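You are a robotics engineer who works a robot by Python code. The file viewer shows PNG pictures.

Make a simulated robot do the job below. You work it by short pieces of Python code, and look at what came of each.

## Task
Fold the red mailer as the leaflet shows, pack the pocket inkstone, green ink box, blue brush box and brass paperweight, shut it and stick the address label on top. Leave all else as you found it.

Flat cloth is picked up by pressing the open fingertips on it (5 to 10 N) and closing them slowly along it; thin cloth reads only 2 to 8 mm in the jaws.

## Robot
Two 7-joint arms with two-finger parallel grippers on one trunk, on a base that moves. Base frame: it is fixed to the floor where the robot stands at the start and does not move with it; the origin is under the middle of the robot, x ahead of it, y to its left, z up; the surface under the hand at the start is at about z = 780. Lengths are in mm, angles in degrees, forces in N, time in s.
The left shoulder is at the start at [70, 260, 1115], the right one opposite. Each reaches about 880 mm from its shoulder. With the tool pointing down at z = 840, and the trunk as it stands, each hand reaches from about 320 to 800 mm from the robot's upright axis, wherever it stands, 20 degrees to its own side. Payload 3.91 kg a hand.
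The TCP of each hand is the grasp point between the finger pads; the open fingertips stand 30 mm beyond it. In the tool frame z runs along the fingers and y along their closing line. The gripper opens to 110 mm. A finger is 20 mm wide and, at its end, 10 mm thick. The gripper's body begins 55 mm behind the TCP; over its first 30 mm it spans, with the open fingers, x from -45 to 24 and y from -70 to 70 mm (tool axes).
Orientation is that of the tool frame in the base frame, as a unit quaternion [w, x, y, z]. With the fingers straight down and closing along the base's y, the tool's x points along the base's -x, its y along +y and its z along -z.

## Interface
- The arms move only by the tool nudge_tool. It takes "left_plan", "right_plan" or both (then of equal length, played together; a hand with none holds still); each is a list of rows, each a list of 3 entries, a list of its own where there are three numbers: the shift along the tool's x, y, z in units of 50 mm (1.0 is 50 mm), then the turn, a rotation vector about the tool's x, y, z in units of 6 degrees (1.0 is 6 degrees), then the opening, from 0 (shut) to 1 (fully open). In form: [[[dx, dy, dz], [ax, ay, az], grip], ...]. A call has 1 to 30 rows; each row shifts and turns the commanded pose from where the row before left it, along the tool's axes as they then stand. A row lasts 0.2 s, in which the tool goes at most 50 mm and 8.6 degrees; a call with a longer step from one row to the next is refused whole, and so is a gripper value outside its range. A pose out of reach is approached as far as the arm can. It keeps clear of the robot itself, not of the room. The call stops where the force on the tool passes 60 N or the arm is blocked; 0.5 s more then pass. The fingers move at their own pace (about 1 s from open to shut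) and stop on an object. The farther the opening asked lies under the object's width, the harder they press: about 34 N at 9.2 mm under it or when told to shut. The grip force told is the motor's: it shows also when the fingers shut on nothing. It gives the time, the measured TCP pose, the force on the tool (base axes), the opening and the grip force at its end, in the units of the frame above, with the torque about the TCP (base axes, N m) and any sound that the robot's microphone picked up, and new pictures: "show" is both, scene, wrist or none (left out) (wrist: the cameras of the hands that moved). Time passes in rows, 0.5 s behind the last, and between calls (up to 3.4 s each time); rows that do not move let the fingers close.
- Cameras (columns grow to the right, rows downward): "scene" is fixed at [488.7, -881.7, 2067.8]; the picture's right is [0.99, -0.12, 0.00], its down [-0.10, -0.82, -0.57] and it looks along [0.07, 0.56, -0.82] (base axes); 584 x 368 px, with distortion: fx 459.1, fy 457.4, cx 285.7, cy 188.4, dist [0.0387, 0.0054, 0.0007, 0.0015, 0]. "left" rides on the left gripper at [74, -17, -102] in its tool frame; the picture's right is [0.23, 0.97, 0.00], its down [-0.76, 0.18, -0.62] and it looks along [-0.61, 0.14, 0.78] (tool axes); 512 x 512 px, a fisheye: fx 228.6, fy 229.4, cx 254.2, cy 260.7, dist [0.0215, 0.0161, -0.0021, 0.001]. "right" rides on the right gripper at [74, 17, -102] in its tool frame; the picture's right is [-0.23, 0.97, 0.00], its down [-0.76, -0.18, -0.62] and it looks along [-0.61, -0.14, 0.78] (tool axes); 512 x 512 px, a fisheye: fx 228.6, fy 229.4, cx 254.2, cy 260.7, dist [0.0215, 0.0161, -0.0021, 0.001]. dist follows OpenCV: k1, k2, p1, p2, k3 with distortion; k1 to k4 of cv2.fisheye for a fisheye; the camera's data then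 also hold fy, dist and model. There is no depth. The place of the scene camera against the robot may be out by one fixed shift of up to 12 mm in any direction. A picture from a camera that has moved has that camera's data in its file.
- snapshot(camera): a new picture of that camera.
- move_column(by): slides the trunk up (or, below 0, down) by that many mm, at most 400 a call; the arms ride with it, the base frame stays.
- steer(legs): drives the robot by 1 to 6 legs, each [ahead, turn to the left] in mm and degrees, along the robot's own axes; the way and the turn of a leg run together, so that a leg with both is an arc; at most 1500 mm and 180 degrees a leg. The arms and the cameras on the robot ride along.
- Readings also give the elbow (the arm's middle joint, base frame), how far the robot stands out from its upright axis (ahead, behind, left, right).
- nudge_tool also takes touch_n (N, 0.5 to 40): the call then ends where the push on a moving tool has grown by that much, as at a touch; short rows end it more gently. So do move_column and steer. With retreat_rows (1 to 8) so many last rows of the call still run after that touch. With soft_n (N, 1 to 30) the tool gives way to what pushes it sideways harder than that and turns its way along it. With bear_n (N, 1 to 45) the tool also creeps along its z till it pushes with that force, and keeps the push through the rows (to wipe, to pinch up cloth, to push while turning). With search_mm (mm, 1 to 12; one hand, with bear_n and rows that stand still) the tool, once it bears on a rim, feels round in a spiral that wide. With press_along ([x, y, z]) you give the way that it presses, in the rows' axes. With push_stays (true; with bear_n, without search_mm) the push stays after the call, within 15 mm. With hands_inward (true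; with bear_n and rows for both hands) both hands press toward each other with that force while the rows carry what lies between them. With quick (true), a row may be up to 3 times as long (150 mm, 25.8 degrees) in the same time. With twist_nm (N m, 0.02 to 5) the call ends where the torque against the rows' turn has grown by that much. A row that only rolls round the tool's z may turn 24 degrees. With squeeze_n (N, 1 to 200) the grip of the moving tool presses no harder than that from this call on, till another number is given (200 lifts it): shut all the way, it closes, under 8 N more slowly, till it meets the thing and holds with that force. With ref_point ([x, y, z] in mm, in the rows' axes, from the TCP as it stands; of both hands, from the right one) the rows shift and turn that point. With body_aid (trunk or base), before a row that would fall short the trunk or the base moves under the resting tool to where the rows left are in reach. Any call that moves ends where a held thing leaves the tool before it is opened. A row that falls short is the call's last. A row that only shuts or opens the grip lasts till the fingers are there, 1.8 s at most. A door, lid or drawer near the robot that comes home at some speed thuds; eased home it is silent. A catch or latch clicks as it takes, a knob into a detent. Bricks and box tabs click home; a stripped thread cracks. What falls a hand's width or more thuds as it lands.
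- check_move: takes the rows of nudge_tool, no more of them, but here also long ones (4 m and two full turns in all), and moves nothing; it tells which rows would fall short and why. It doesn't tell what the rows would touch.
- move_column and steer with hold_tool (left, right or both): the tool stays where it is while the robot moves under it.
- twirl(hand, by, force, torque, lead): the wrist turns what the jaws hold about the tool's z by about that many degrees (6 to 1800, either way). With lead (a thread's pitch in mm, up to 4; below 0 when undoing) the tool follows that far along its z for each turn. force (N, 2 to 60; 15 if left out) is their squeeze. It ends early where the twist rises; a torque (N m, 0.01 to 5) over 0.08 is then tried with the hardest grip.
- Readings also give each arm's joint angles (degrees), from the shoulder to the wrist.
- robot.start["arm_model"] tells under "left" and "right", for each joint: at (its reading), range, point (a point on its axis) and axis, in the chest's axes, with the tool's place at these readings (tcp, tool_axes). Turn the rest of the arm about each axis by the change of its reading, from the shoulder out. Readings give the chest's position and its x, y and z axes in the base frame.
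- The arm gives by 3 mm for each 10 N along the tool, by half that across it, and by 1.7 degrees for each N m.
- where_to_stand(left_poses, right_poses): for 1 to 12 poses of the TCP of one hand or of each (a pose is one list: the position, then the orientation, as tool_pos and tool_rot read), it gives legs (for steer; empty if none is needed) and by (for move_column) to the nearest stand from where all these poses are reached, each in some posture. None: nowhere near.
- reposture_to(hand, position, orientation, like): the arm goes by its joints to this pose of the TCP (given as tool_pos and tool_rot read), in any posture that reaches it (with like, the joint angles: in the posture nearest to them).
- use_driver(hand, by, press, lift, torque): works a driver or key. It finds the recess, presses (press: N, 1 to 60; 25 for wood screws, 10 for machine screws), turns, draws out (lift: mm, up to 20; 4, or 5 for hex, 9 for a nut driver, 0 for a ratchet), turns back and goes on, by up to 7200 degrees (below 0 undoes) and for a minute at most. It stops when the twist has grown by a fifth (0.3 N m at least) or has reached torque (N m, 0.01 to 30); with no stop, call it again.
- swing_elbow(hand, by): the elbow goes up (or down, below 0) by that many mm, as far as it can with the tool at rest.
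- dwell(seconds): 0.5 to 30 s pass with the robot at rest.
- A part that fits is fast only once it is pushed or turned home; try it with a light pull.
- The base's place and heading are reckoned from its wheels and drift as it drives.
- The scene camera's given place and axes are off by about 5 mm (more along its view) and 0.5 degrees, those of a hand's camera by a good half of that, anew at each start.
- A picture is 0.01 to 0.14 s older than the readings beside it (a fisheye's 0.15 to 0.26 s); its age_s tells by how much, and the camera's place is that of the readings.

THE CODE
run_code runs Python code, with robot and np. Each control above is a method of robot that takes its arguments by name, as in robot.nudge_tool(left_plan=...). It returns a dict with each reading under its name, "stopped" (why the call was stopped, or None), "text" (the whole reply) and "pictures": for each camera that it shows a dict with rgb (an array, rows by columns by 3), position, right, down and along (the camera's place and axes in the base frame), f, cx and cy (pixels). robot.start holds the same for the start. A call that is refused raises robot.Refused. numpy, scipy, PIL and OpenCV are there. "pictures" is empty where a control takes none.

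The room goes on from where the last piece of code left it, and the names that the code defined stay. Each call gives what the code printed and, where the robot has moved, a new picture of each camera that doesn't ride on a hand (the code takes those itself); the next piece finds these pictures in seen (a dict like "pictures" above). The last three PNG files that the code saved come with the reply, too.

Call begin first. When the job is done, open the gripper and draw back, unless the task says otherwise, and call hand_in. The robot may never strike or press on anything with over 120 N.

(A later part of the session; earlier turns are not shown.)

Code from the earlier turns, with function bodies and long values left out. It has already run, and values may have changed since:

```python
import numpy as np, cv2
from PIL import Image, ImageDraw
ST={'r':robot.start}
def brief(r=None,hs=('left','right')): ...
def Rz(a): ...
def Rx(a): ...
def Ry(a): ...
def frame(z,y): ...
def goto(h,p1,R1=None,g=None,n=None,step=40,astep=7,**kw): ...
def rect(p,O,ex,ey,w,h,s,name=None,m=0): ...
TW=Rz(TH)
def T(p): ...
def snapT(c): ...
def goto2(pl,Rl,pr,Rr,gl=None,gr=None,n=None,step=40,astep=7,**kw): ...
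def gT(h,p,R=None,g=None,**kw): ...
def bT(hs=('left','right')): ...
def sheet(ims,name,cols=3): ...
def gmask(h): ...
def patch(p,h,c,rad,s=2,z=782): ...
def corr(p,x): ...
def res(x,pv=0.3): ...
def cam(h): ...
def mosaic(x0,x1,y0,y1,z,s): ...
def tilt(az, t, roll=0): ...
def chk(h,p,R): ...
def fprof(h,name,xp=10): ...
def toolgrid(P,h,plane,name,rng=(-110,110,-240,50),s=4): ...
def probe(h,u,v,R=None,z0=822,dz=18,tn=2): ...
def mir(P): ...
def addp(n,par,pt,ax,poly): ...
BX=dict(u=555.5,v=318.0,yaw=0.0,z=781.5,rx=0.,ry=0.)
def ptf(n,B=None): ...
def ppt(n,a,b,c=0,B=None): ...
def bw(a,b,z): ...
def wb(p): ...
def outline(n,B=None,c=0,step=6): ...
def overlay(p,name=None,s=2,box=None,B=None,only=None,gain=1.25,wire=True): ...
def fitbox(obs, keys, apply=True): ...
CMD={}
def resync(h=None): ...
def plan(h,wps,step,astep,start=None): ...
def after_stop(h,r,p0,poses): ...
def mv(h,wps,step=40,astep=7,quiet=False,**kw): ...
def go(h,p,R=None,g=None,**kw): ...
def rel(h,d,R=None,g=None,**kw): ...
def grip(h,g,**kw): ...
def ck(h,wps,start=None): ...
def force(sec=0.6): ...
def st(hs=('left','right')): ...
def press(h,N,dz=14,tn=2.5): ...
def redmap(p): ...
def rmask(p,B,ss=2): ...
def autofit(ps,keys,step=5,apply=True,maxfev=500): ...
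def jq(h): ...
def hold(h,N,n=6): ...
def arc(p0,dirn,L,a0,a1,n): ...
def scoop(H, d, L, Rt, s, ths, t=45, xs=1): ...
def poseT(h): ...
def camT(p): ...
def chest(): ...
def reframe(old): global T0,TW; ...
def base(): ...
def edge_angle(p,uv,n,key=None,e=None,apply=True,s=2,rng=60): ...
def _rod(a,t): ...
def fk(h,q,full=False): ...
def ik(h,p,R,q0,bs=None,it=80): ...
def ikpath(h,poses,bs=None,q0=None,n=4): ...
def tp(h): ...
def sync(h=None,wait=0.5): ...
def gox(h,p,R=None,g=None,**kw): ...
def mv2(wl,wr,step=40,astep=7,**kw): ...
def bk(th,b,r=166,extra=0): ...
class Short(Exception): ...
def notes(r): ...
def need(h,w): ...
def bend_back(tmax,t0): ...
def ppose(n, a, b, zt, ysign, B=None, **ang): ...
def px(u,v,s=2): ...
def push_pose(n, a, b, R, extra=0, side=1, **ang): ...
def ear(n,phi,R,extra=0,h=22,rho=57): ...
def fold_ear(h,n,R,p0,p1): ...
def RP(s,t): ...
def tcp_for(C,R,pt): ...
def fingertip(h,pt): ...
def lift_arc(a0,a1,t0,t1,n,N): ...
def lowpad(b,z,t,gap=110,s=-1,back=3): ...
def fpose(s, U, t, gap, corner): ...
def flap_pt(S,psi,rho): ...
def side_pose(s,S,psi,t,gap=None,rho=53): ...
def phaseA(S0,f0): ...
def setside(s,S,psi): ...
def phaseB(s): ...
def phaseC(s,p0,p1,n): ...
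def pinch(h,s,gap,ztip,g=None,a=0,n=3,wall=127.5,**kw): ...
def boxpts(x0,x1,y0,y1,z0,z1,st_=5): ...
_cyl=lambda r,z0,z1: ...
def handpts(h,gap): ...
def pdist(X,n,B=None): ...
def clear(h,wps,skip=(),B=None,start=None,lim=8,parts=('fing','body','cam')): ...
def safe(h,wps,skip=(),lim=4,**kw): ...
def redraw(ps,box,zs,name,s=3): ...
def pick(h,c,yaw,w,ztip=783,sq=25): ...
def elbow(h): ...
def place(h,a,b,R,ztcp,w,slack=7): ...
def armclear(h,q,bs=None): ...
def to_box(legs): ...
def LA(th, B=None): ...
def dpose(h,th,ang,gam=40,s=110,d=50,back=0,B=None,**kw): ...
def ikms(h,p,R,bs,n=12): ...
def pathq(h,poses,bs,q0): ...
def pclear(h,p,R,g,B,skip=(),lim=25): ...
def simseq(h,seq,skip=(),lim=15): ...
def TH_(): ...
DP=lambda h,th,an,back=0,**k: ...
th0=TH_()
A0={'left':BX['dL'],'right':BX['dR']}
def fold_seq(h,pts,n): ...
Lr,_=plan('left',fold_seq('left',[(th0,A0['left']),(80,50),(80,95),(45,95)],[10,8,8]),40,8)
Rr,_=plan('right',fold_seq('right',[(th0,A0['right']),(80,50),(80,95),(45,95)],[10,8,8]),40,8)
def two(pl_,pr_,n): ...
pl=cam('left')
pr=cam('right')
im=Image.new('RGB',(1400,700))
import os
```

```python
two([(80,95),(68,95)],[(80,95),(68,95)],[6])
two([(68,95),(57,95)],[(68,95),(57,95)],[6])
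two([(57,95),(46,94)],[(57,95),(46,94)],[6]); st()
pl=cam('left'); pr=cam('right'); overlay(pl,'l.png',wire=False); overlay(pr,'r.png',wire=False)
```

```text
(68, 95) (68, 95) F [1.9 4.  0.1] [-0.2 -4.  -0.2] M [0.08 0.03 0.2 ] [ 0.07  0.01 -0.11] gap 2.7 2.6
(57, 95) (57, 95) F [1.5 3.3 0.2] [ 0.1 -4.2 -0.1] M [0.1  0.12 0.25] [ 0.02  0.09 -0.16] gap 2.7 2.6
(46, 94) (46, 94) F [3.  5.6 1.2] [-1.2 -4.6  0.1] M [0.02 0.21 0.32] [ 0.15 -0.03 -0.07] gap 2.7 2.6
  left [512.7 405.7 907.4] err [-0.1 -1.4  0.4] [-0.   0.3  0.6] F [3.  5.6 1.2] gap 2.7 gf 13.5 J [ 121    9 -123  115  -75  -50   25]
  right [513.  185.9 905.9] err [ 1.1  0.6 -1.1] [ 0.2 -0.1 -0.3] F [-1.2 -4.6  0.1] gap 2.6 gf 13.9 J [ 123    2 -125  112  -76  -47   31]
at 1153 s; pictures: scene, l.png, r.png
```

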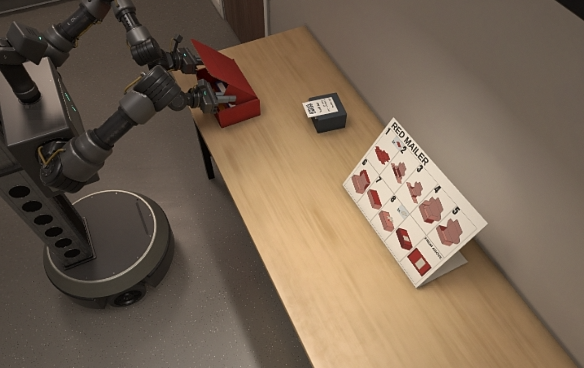

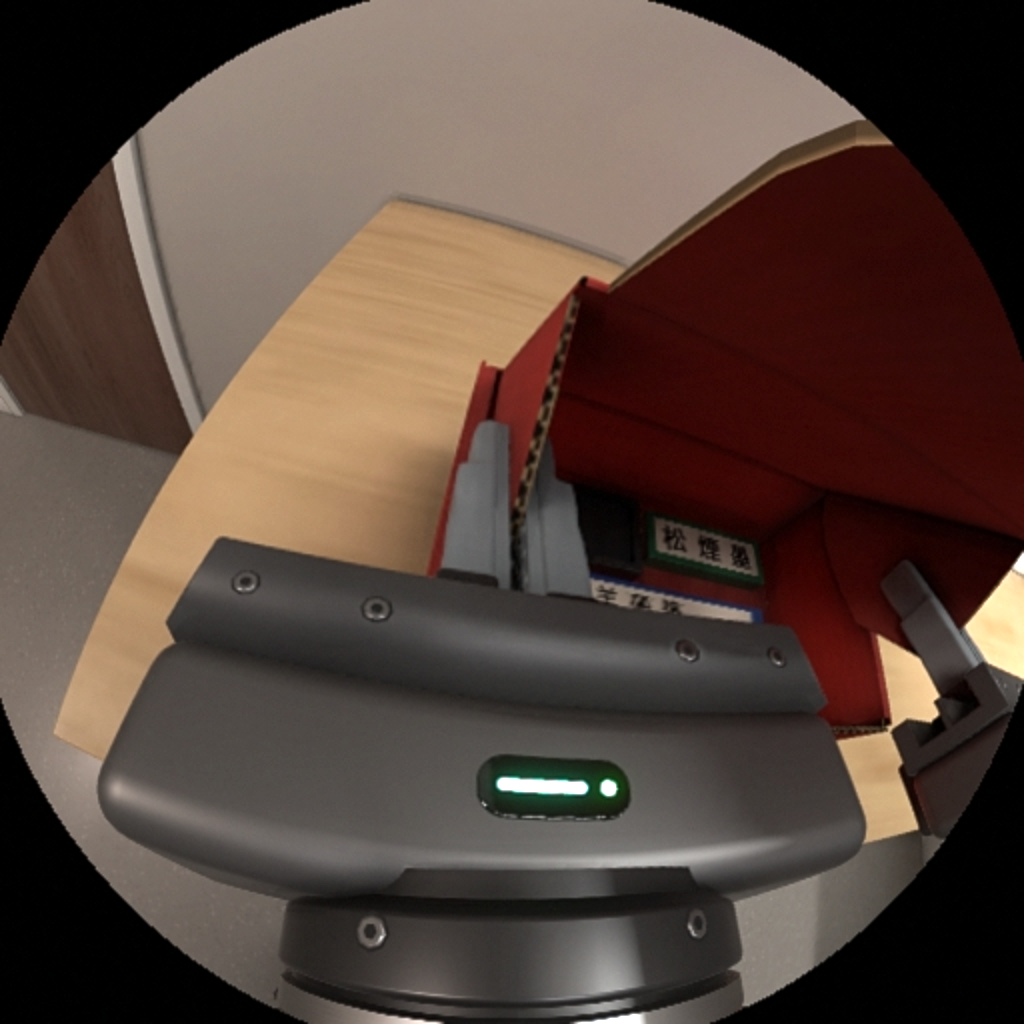

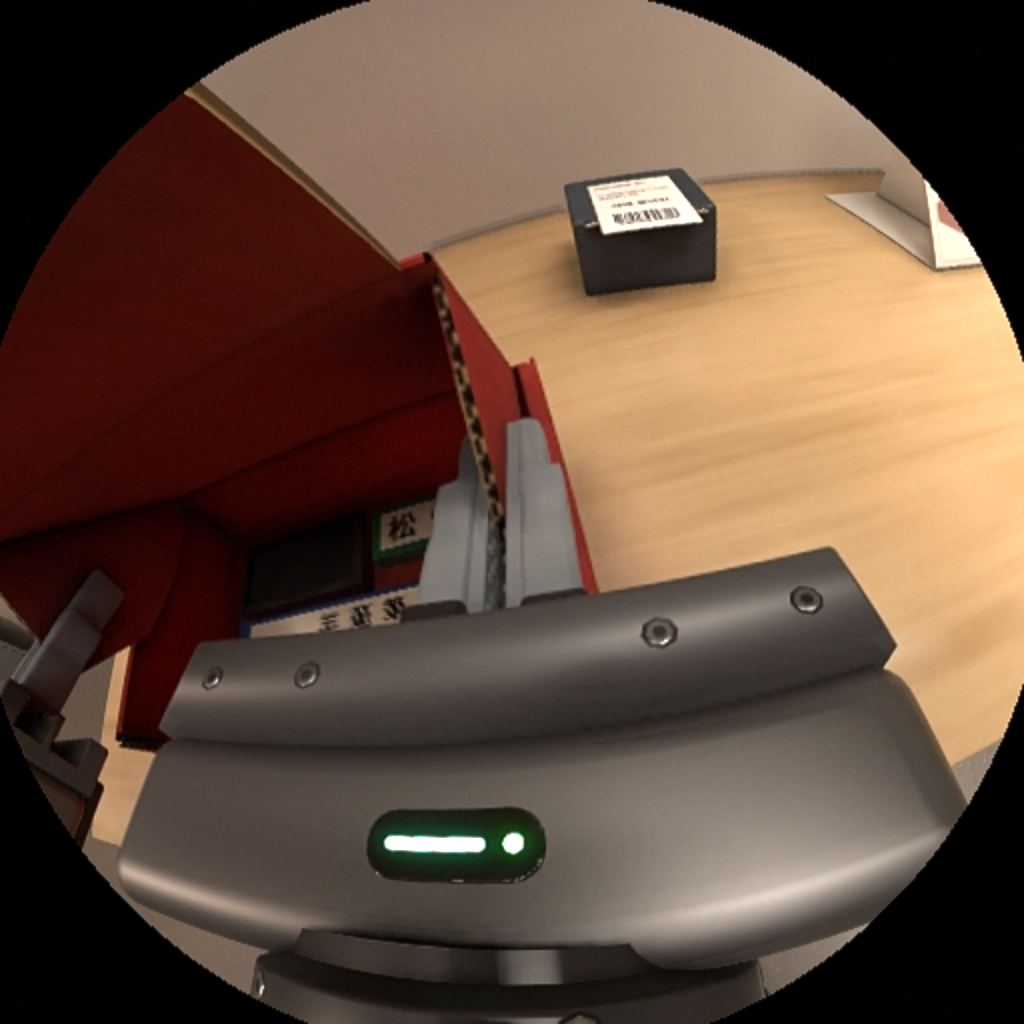

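```python
two([(46,94),(46,91)],[(46,94),(46,91)],[3])
mv('right',[(*CMD['right'],0.16,5)]); print({k:np.round(v,1) for k,v in force().items()})
BX['dR']=90
go('right',DP('right',46,91,back=70)[0],step=10); sync('right'); F=force(); print(np.round(F['left'],1))
pr=cam('right'); overlay(pr,'r.png')
def TP(th,x,gam=78,d=57,b=-94,back=0):
    g=np.radians(gam); p,R=ppose('tuck',315+d,b,[-np.cos(g),np.sin(g),0],1,lid=LA(th),tuck=x)
    return p-back*R[:,2],R
p,R=TP(46,0); print(np.round(p),np.round(R,2))
sq=[(46,x) for x in range(0,100,12)]
print(simseq('right',[(*TP(*s),3,dict(BX,lid=LA(s[0]),tuck=s[1],dL=90,dR=90)) for s in sq],skip=[('fing','tuck')],lim=25))
o=pathq('right',[TP(46,0,back=70)]+[TP(*s) for s in sq],base(),jq('right')); [print(x) for x in o]
```

```text
(46, 91) (46, 91) F [0.1 4.6 2.5] [-0.4 -4.5 -0. ] M [-0.    0.18  0.28] [ 0.13 -0.01 -0.18] gap 2.7 2.6
{'left': array([0.7, 2.5, 1. ]), 'right': array([-0.1,  0.4, -0.1])}
[1.1 2.2 1.5]
[ 480.  202. 1015.] [[ 0.68 -0.72  0.15]
 [-0.21  0.    0.98]
 [-0.7  -0.69 -0.15]]
{('fing', 'dR'): (0.8, 8), ('body', 'eFR'): (19.9, 8), ('body', 'SR'): (16.4, 8), ('body', 'spR'): (16.4, 8), ('body', 'F'): (21.9, 8), ('body', 'IR'): (23.8, 8)}
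(0, 47, [101, 51, -91, 97, -12, 36, 49], [208, -255, 1030])
(0, 48, [97, 43, -87, 96, -14, 28, 48], [247, -214, 1019])
(0, 44, [94, 44, -85, 100, -13, 24, 35], [242, -222, 1004])
(0, 42, [90, 45, -83, 102, -11, 21, 22], [239, -227, 987])
(0, 40, [87, 46, -82, 104, -9, 19, 8], [236, -230, 969])
(0, 40, [83, 46, -81, 104, -6, 19, -6], [235, -230, 952])
(0, 40, [80, 45, -80, 104, -4, 20, -19], [234, -228, 935])
(0, 42, [77, 45, -79, 102, -1, 23, -33], [235, -224, 921])
(0, 45, [75, 43, -79, 99, 1, 26, -46], [238, -217, 908])
(0, 49, [73, 42, -79, 95, 2, 31, -59], [242, -208, 899])
at 1160 s; pictures: scene, r.png
```

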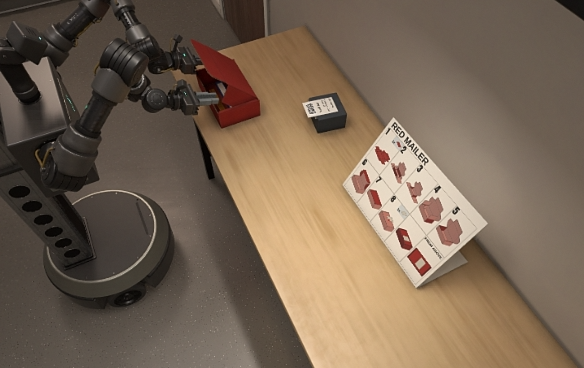

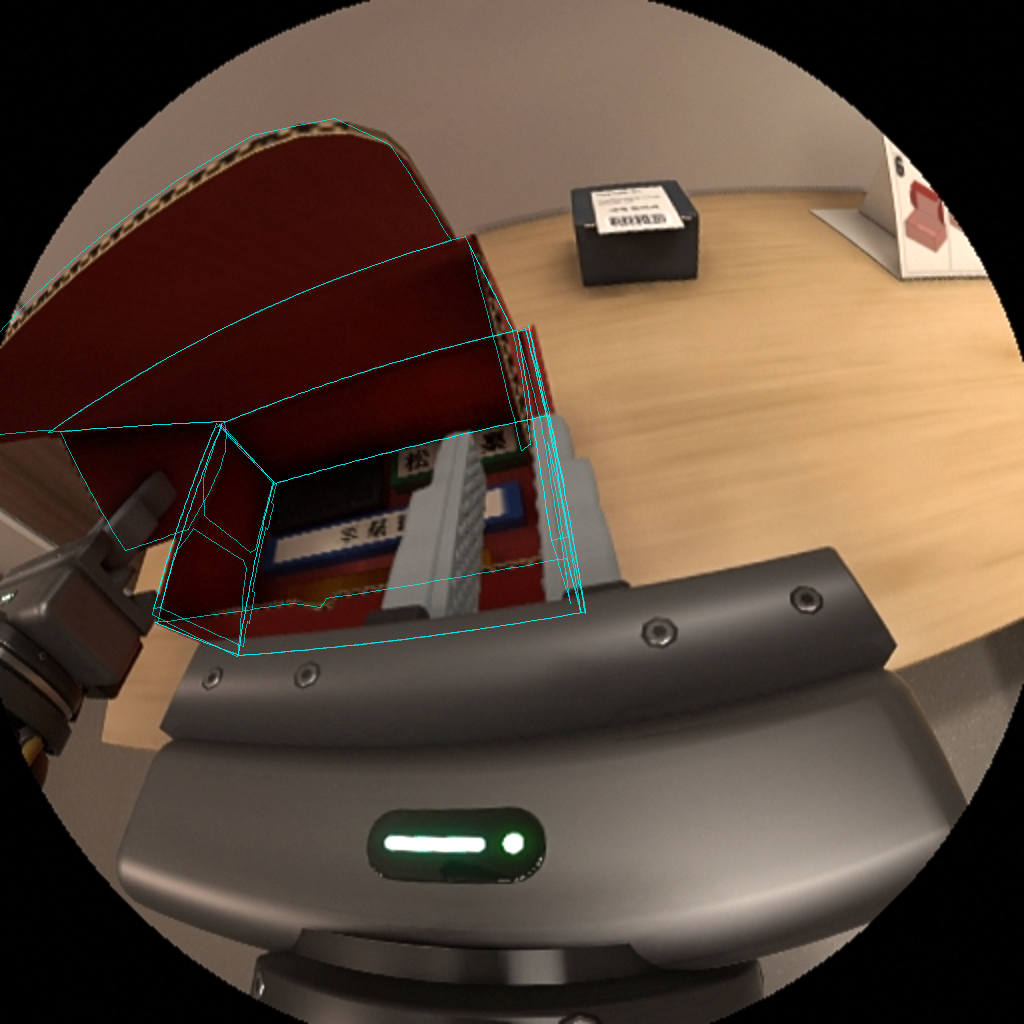

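```python
p0,R0_=CMD['right']
w=[(p0+[-25,-50,15],R0_,0.3),([450,90,985],Rz(40)@Ry(10)@frame([1,0,0],[0,-1,0]),0.3),(*TP(46,0,back=80),0.3)]
print(np.round(w[1][1],2))
safe('right',w,lim=12,step=25); sync('right'); st(); print(elbow('right'))
pr=cam('right'); overlay(pr,'r.png')
```

```text
[[ 0.13  0.64  0.75]
 [ 0.11 -0.77  0.63]
 [ 0.98  0.   -0.17]]
  left [512.5 408.9 906.6] err [-0.2 -1.  -0.3] [ 0.  -0.2  0. ] F [0.  1.3 1.2] gap 2.7 gf 13.6 J [ 121   11 -123  116  -72  -52   19]
  right [ 468.2  122.5 1027.4] err [ 1.8 -0.7 -0.6] [ 0.  -0.   0.1] F [ 0.1 -0.1 -0.4] gap 32.6 gf 0.1 J [ 97  52 -84  97 -18  37  46]
[ 206. -258. 1015.]
at 1167 s; pictures: scene, r.png
```

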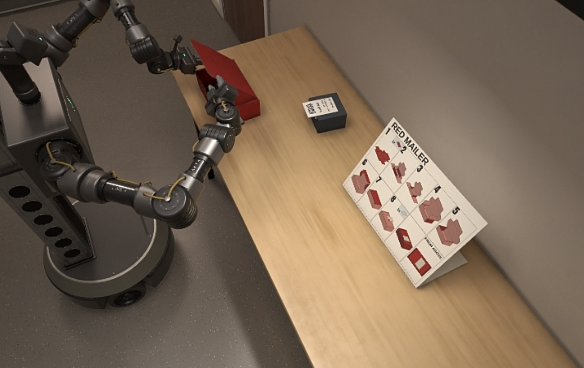

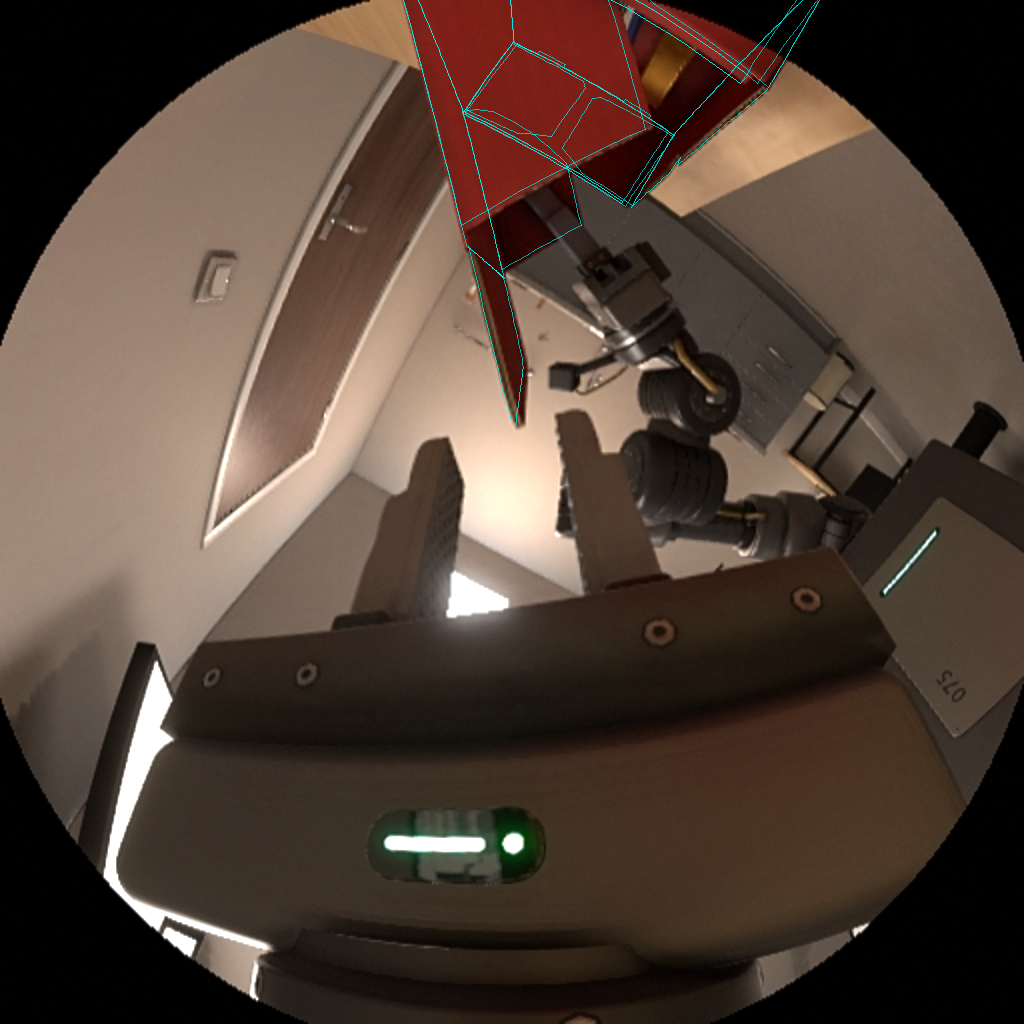

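```python
gox('right',*TP(46,0,back=55),step=12); gox('right',*TP(46,0),step=8)
mv('right',[(*CMD['right'],0.08,4)],squeeze_n=25); mv('right',[(*CMD['right'],0,6)],squeeze_n=25); force(); st()
mv('left',[(*CMD['left'],0.16,5)]); BX['dL']=90
go('left',DP('left',46,91,back=70)[0],step=10)
p0,R0_=CMD['left']
safe('left',[(p0+[-45,25,10],Rz(-15)@R0_,0)],lim=10,step=20); sync('left'); st()
pl=cam('left'); overlay(pl,'l.png'); pr=cam('right'); overlay(pr,'r.png')
```

```text
left [512.4 408.2 908.2] err [-0.3 -1.7  1.3] [ 0.  -0.2  0. ] F [-0.5  1.2  0.9] gap 2.7 gf 13.7 J [ 122   11 -123  116  -72  -52   19]
  right [ 480.   204.3 1014.1] err [ 0.2  2.  -0.9] [-0.3  0.3  0.1] F [ 1.2 -0.6 -0.2] gap 2.2 gf 20.6 J [ 97  42 -85  96 -16  28  48]
  left [399.7 432.8 939.8] err [ 0.6 -0.1  0.7] [-0.1  0.1  0.1] F [ 0.1 -0.4  0. ] gap 0.0 gf 1.8 J [ 135   19 -127  144  -65  -58   20]
  right [ 480.4  203.5 1014.6] err [ 0.6  1.2 -0.4] [-0.3  0.3 -0.1] F [-0.3  1.4  2.3] gap 2.1 gf 21.3 J [ 96  42 -85  96 -16  28  47]
at 1181 s; pictures: scene, l.png, r.png
```

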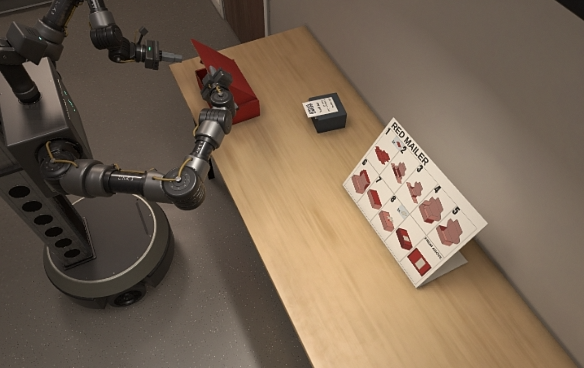

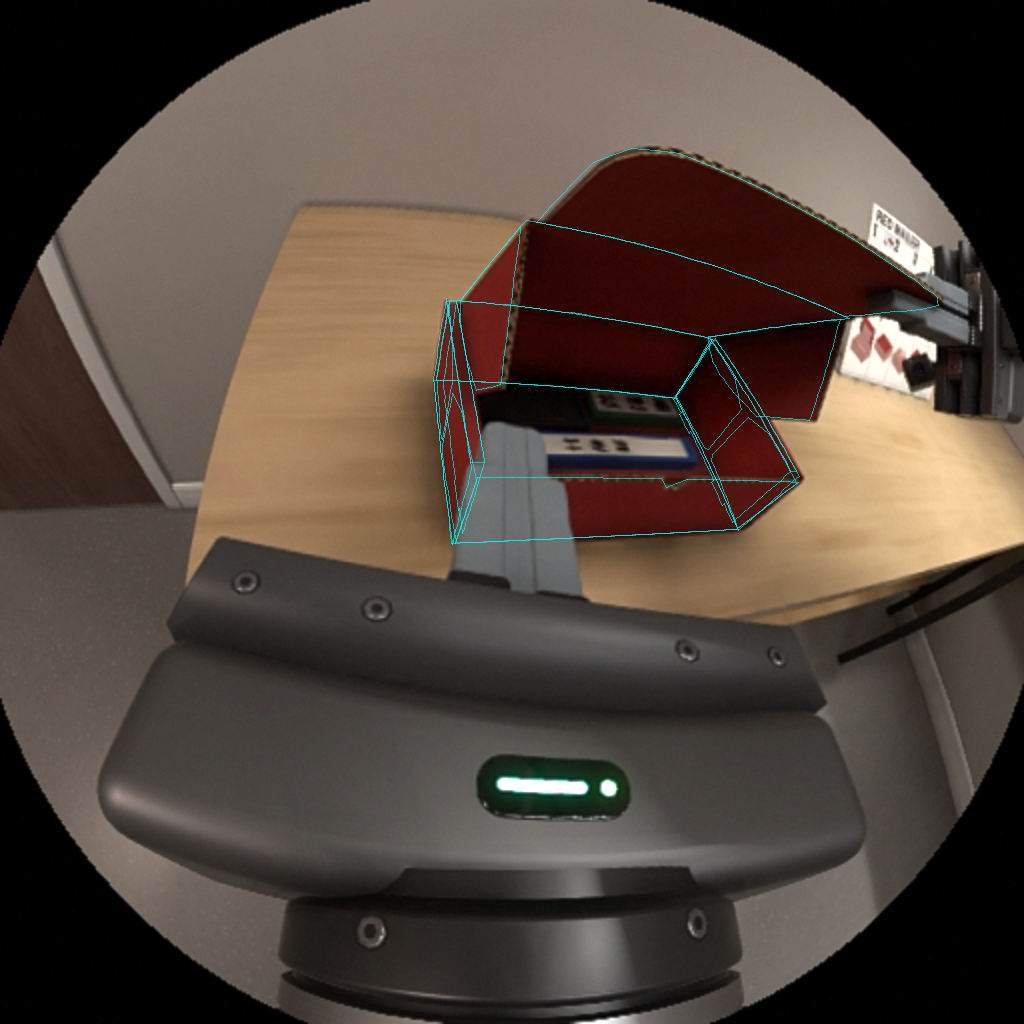

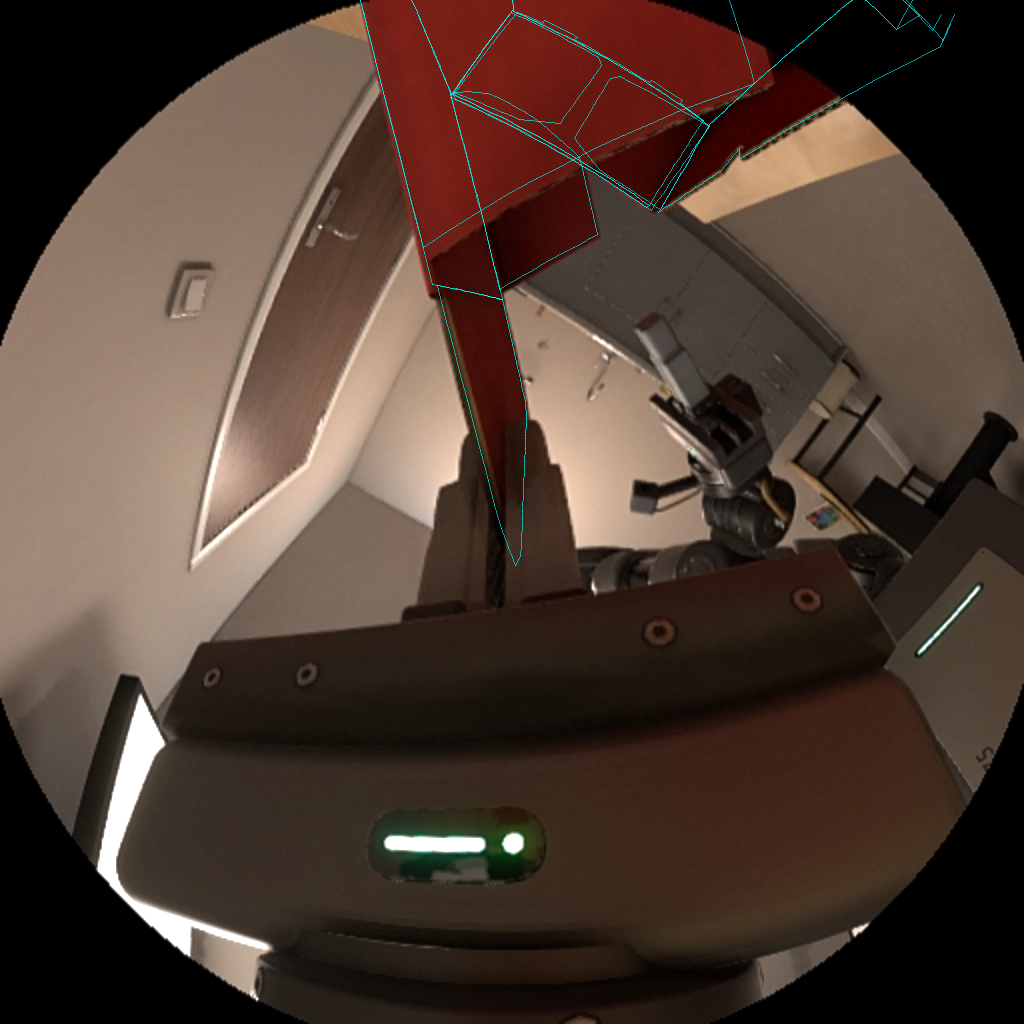

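```python
def twist(x0,x1,th0=46,th1=46,n=8):
    mv('right',[(*TP(th0+(th1-th0)*f,x0+(x1-x0)*f),0,1) for f in np.arange(1,n+1)/n]); F=force(.7); BX.update(tuck=x1,lid=LA(th1))
    print(x1,np.round(F['right'],1),np.round(TW.T@ST['r']['right_moment'],2),ST['r']['right_finger_gap'])
twist(0,30); twist(30,60); twist(60,88)
pl=cam('left'); overlay(pl,'l.png'); pr=cam('right'); overlay(pr,'r.png')
```

```text
30 [-1.2 -1.9  0. ] [ 0.04  0.36 -0.01] 2.4
60 [-0.4 -1.8  0. ] [0.06 0.28 0.02] 2.4
88 [-0.2  0.1 -0.4] [0.16 0.2  0.03] 2.4
at 1190 s; pictures: scene, l.png, r.png
```

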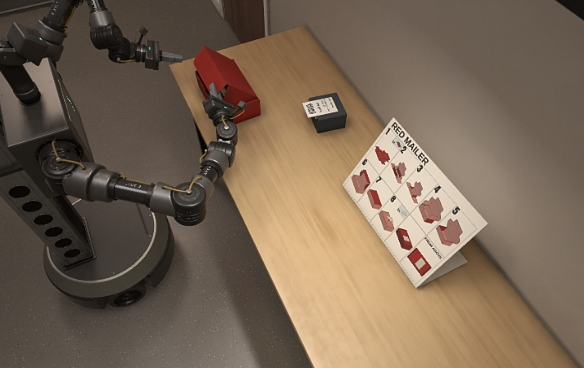

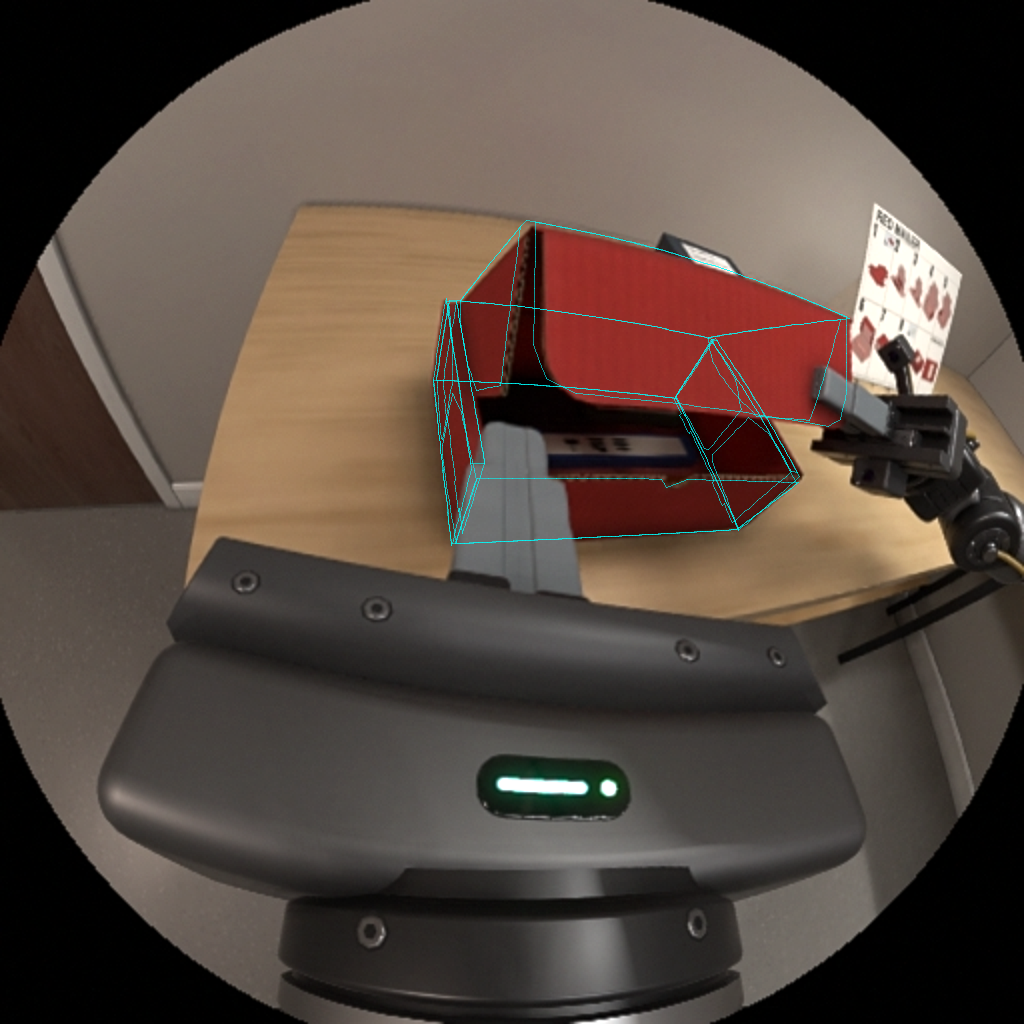

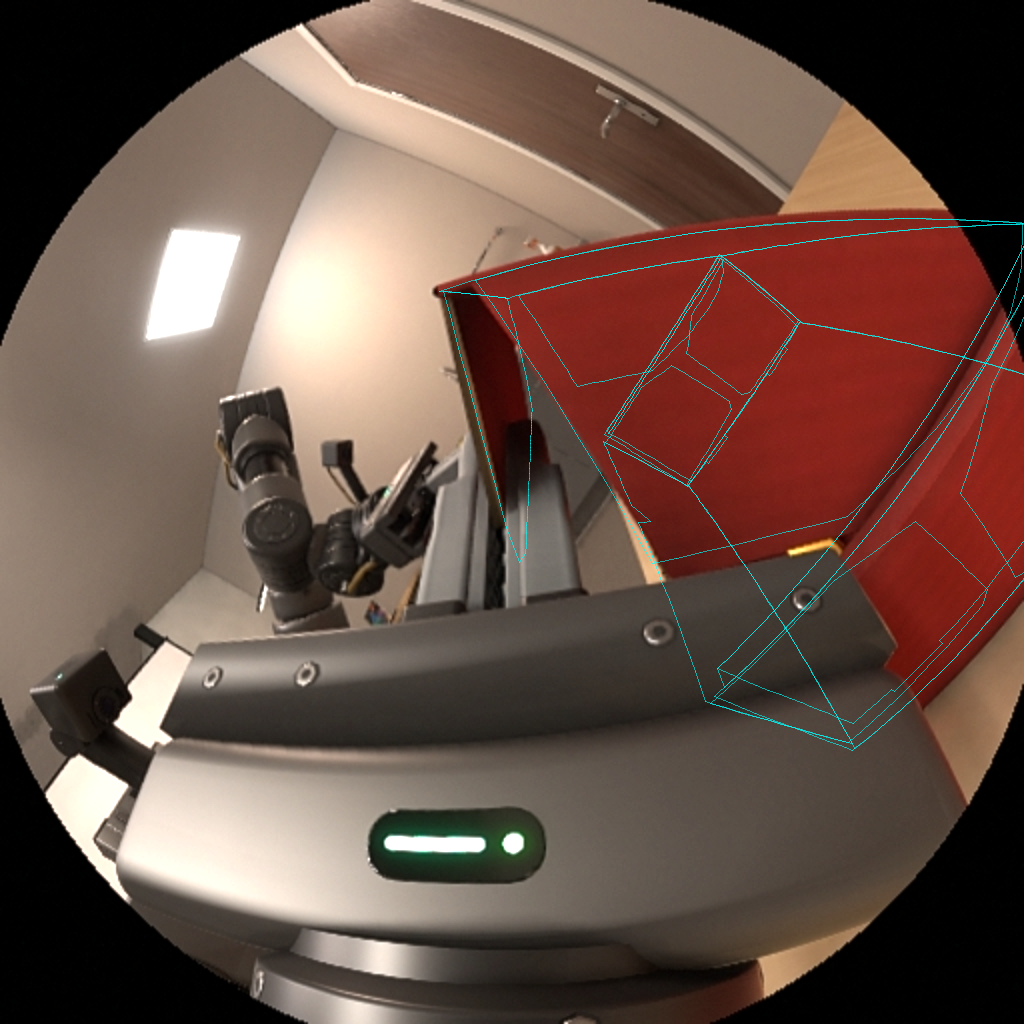

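```python
twist(88,62,n=6)
mv('right',[(*CMD['right'],0.2,5)]); go('right',TP(46,62,back=85)[0],step=10); sync('right')
pl=cam('left'); pr=cam('right')
autofit([pl,pr],['u','v','yaw','lid','tuck'],step=2); print(TH_())
overlay(pl,'l.png'); overlay(pr,'r.png')
```

```text
62 [ 1.2 -1.4  0.5] [ 0.13 -0.01 -0.06] 2.4
fit {'u': 547.7, 'v': 293.8, 'yaw': 1.3, 'lid': 37.2, 'tuck': 58.5} cost 8602 -> 1279
52.94498090999296
at 1196 s; pictures: scene, l.png, r.png
```

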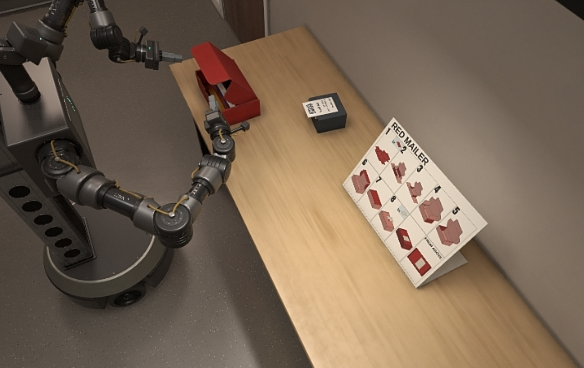

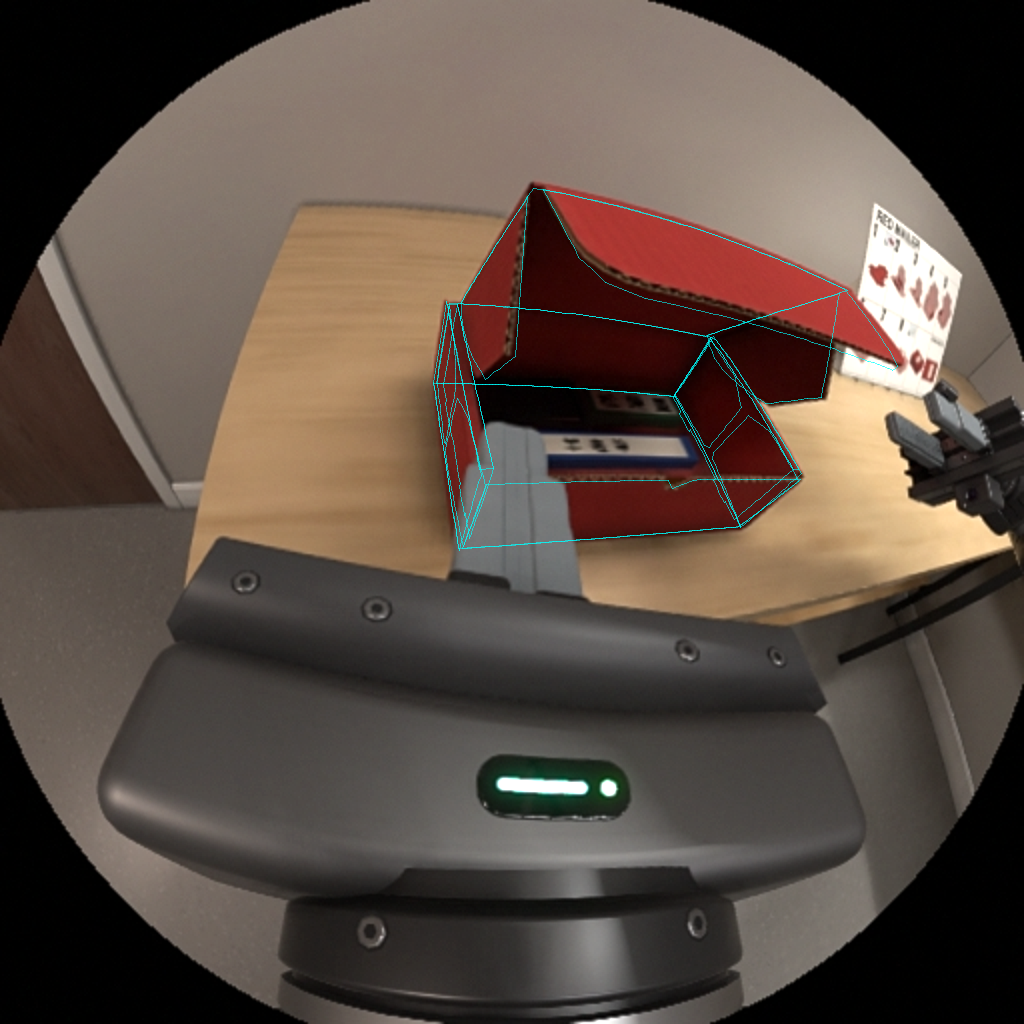

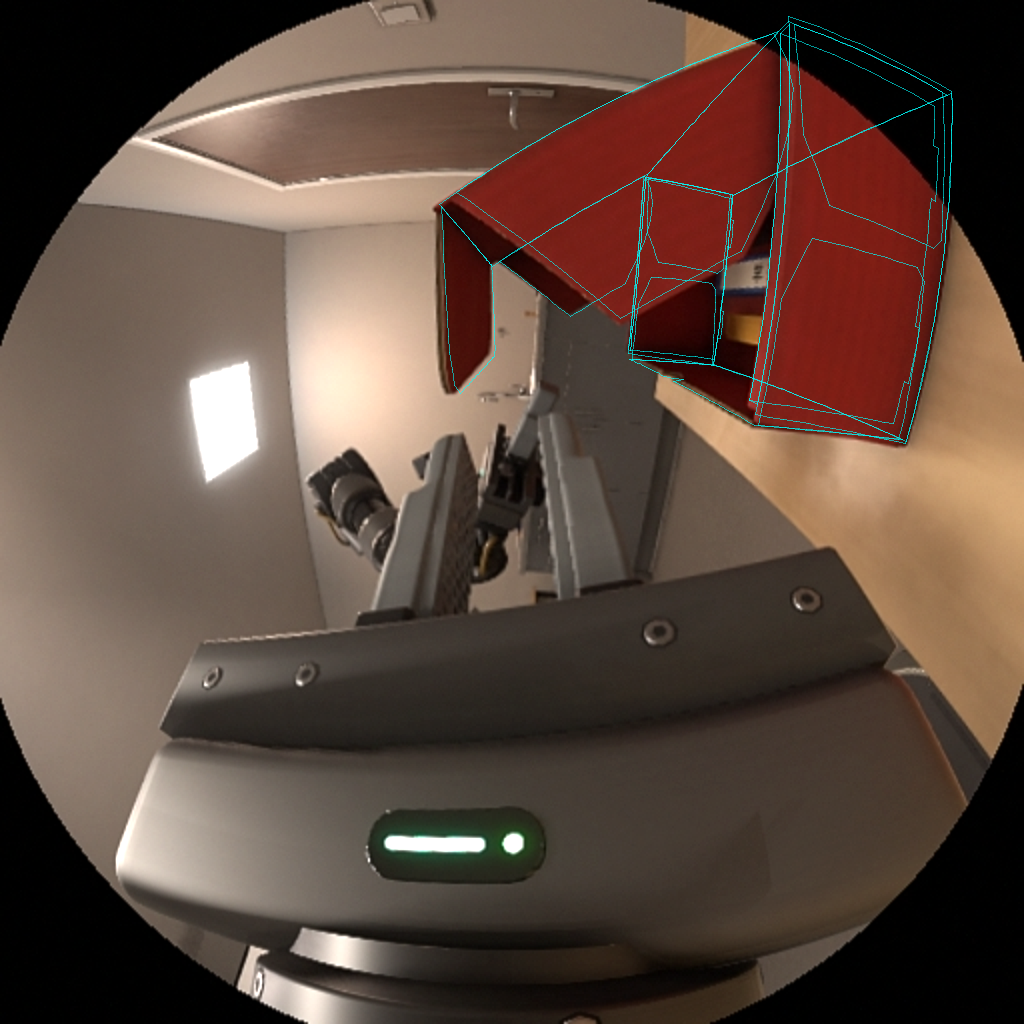

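```python
force(5); pl=cam('left'); pr=cam('right'); autofit([pl,pr],['lid','tuck'],step=1); print(TH_())
Y=BX['yaw']
RT=Rz(Y)@tilt(-25,66)     # left: tuck guide
RLp=Rz(Y)@tilt(90,30,90)
if RLp[0,0]<0: RLp=Rz(Y)@tilt(90,30,-90)
print(np.round(RLp,2))
path=[(53,57),(48,57),(44,60),(42,70),(40,80),(38,90),(35,98),(32,103),(29,104),(26,104)]
def cl(th,x,d=52):
    return push_pose('tuck',315+d,25,RT,0,1,lid=LA(th),tuck=x), push_pose('lid',160+130,-50,RLp,0,1,lid=LA(th))
sl=[];sr=[]
for th,x in path:
    a,b=cl(th,x); B=dict(BX,lid=LA(th),tuck=x); sl.append((a,RT,0,B)); sr.append((b,RLp,0,B))
    HL=np.vstack(list(handpts('left',0).values()))@RT.T+a; HR=np.vstack(list(handpts('right',0).values()))@RLp.T+b
    from scipy.spatial import cKDTree
    print(th,x,np.round(wb(a)),np.round(wb(b)),'hands',round(cKDTree(HL).query(HR)[0].min()),'tip',np.round(wb(ppt('tuck',390.5,0,-1.5,B=B)),1),pclear('left',a,RT,0,B,lim=14),pclear('right',b,RLp,0,B,lim=14))
print([x[:2] for x in pathq('left',[s[:2] for s in sl],base(),jq('left'))]); print([x[:2] for x in pathq('right',[s[:2] for s in sr],base(),jq('right'))])
print(wb(ppt('F',-159.5,40,1.5)))
```

```text
fit {'lid': 37.2, 'tuck': 57.6} cost 1204 -> 1183
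52.95654707210234
[[ 1.    0.02 -0.01]
 [ 0.02 -0.87  0.5 ]
 [ 0.   -0.5  -0.87]]
53 57 [ -92.   37. 1005.] [  11.  -65. 1000.] hands 91 tip [-89.5  -0.  982.5] {('fing', 'tuck'): -0.0} {('fing', 'lid'): 0.0, ('fing', 'tuck'): 13.5}
48 57 [-102.   37.  992.] [  1. -65. 993.] hands 90 tip [-99.4   0.  967.4] {('fing', 'tuck'): 0.0} {('fing', 'lid'): 0.0}
44 60 [-110.   37.  978.] [ -6. -65. 987.] hands 90 tip [-105.3   -0.   950.8] {('fing', 'tuck'): 0.0} {('fing', 'lid'): 0.0}
42 70 [-111.   37.  963.] [ -9. -65. 984.] hands 88 tip [-103.4   -0.   932.1] {('fing', 'tuck'): 0.0} {('fing', 'lid'): 0.0}
40 80 [-110.   37.  948.] [-13. -65. 981.] hands 85 tip [-98.4   0.  914.8] {('fing', 'tuck'): 0.0} {('fing', 'lid'): -0.0}
38 90 [-106.   37.  934.] [-16. -65. 978.] hands 83 tip [-90.6   0.  899.4] {('fing', 'tuck'): 0.0} {('fing', 'lid'): 0.0}
35 98 [-102.   37.  920.] [-21. -65. 972.] hands 80 tip [-83.4  -0.  884.8] {('fing', 'tuck'): 0.0} {('fing', 'lid'): 0.0}
32 103 [-100.   37.  910.] [-25. -65. 967.] hands 79 tip [-78.3  -0.  873.7] {('fing', 'tuck'): -0.0} {('fing', 'lid'): 0.0}
29 104 [-101.   37.  901.] [-29. -65. 961.] hands 79 tip [-77.4  -0.  865.1] {('fing', 'tuck'): -0.0} {('fing', 'lid'): 0.0}
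26 104 [-103.   37.  893.] [-33. -65. 955.] hands 79 tip [-77.3   0.  856.9] {('fing', 'F'): 8.7, ('fing', 'tuck'): -0.0} {('fing', 'lid'): 0.0}
[(0, 23), (0, 20), (0, 18), (0, 17), (0, 17), (0, 18), (0, 18), (0, 19), (0, 18), (0, 18)]
[(0, 13), (0, 17), (0, 20), (0, 22), (0, 23), (0, 24), (0, 26), (0, 27), (0, 28), (0, 29)]
[-83.11905006  40.         861.90854076]
at 1201 s; pictures: scene
```

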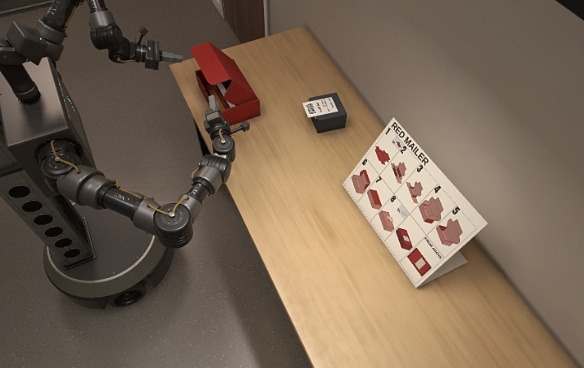

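```python
p0,R0_=CMD['right']
w=[(p0+[10,-10,60],R0_,0),(bw(0,-150,1050),Rz(Y)@tilt(90,50,0)@Rz(0) if False else RLp,0),(sr[0][0]+[15,0,25],RLp,0)]
safe('right',w,lim=12,step=25); sync('right')
mv('right',[(sr[0][0]+[3,0,3],RLp)],step=10); sync('right')
mv('right',[(sr[i][0],RLp) for i in (0,1,2)],step=5); print(np.round(force()['right'],1)); BX['lid']=LA(44)
pre=push_pose('tuck',315+52,25,RT,-18,1,lid=LA(44),tuck=57)
p0,R0_=CMD['left']
safe('left',[([400,380,1000],RT,0),(pre,RT,0)],lim=10,step=20); sync('left'); st()
pl=cam('left'); pr=cam('right'); overlay(pl,'l.png'); overlay(pr,'r.png')
```

```text
[0.9 1.7 1.1]
CLEARANCE {('fing', 'tuck'): (-1.5, 18)}
Traceback (most recent call last):
  File "code136", line 8, in <module>
    safe('left',[([400,380,1000],RT,0),(pre,RT,0)],lim=10,step=20); sync('left'); st()
    ~~~~^^^^^^^^^^^^^^^^^^^^^^^^^^^^^^^^^^^^^^^^^^^^^^^^^^^^^^^^^^
  File "code76", line 41, in safe
    if o: print('CLEARANCE',o); raise Short()
                                ^^^^^^^^^^^^^
Short
at 1209 s; pictures: scene
```

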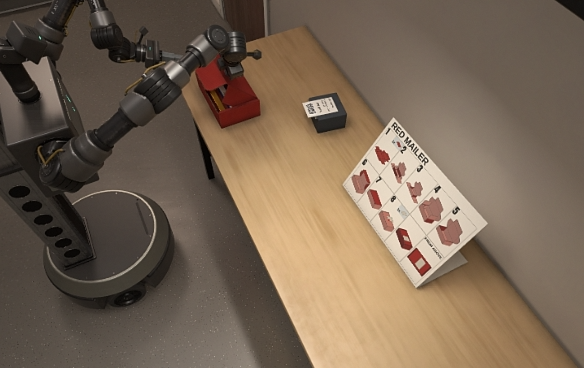

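```python
pre=push_pose('tuck',315+52,25,RT,18,1,lid=LA(44),tuck=57)
safe('left',[([400,380,1000],RT,0),(pre,RT,0)],lim=10,step=20); sync('left'); st()
pl=cam('left'); pr=cam('right'); overlay(pl,'l.png'); overlay(pr,'r.png')
```

```text
left [434.  328.1 999.2] err [-0.1  0.3  0.6] [-0.1  0.1  0.2] F [ 0.  -0.4  0.2] gap 0.0 gf 1.9 J [ 133   20 -110  126  -53  -36   -9]
  right [545.3 227.9 988.3] err [ 2.1 -0.8  0.9] [-0.2  0.  -0.2] F [ 0.5 -0.3  1. ] gap 0.0 gf 19.7 J [ 123    4 -128   50  -44   66  -17]
at 1212 s; pictures: scene, l.png, r.png
```

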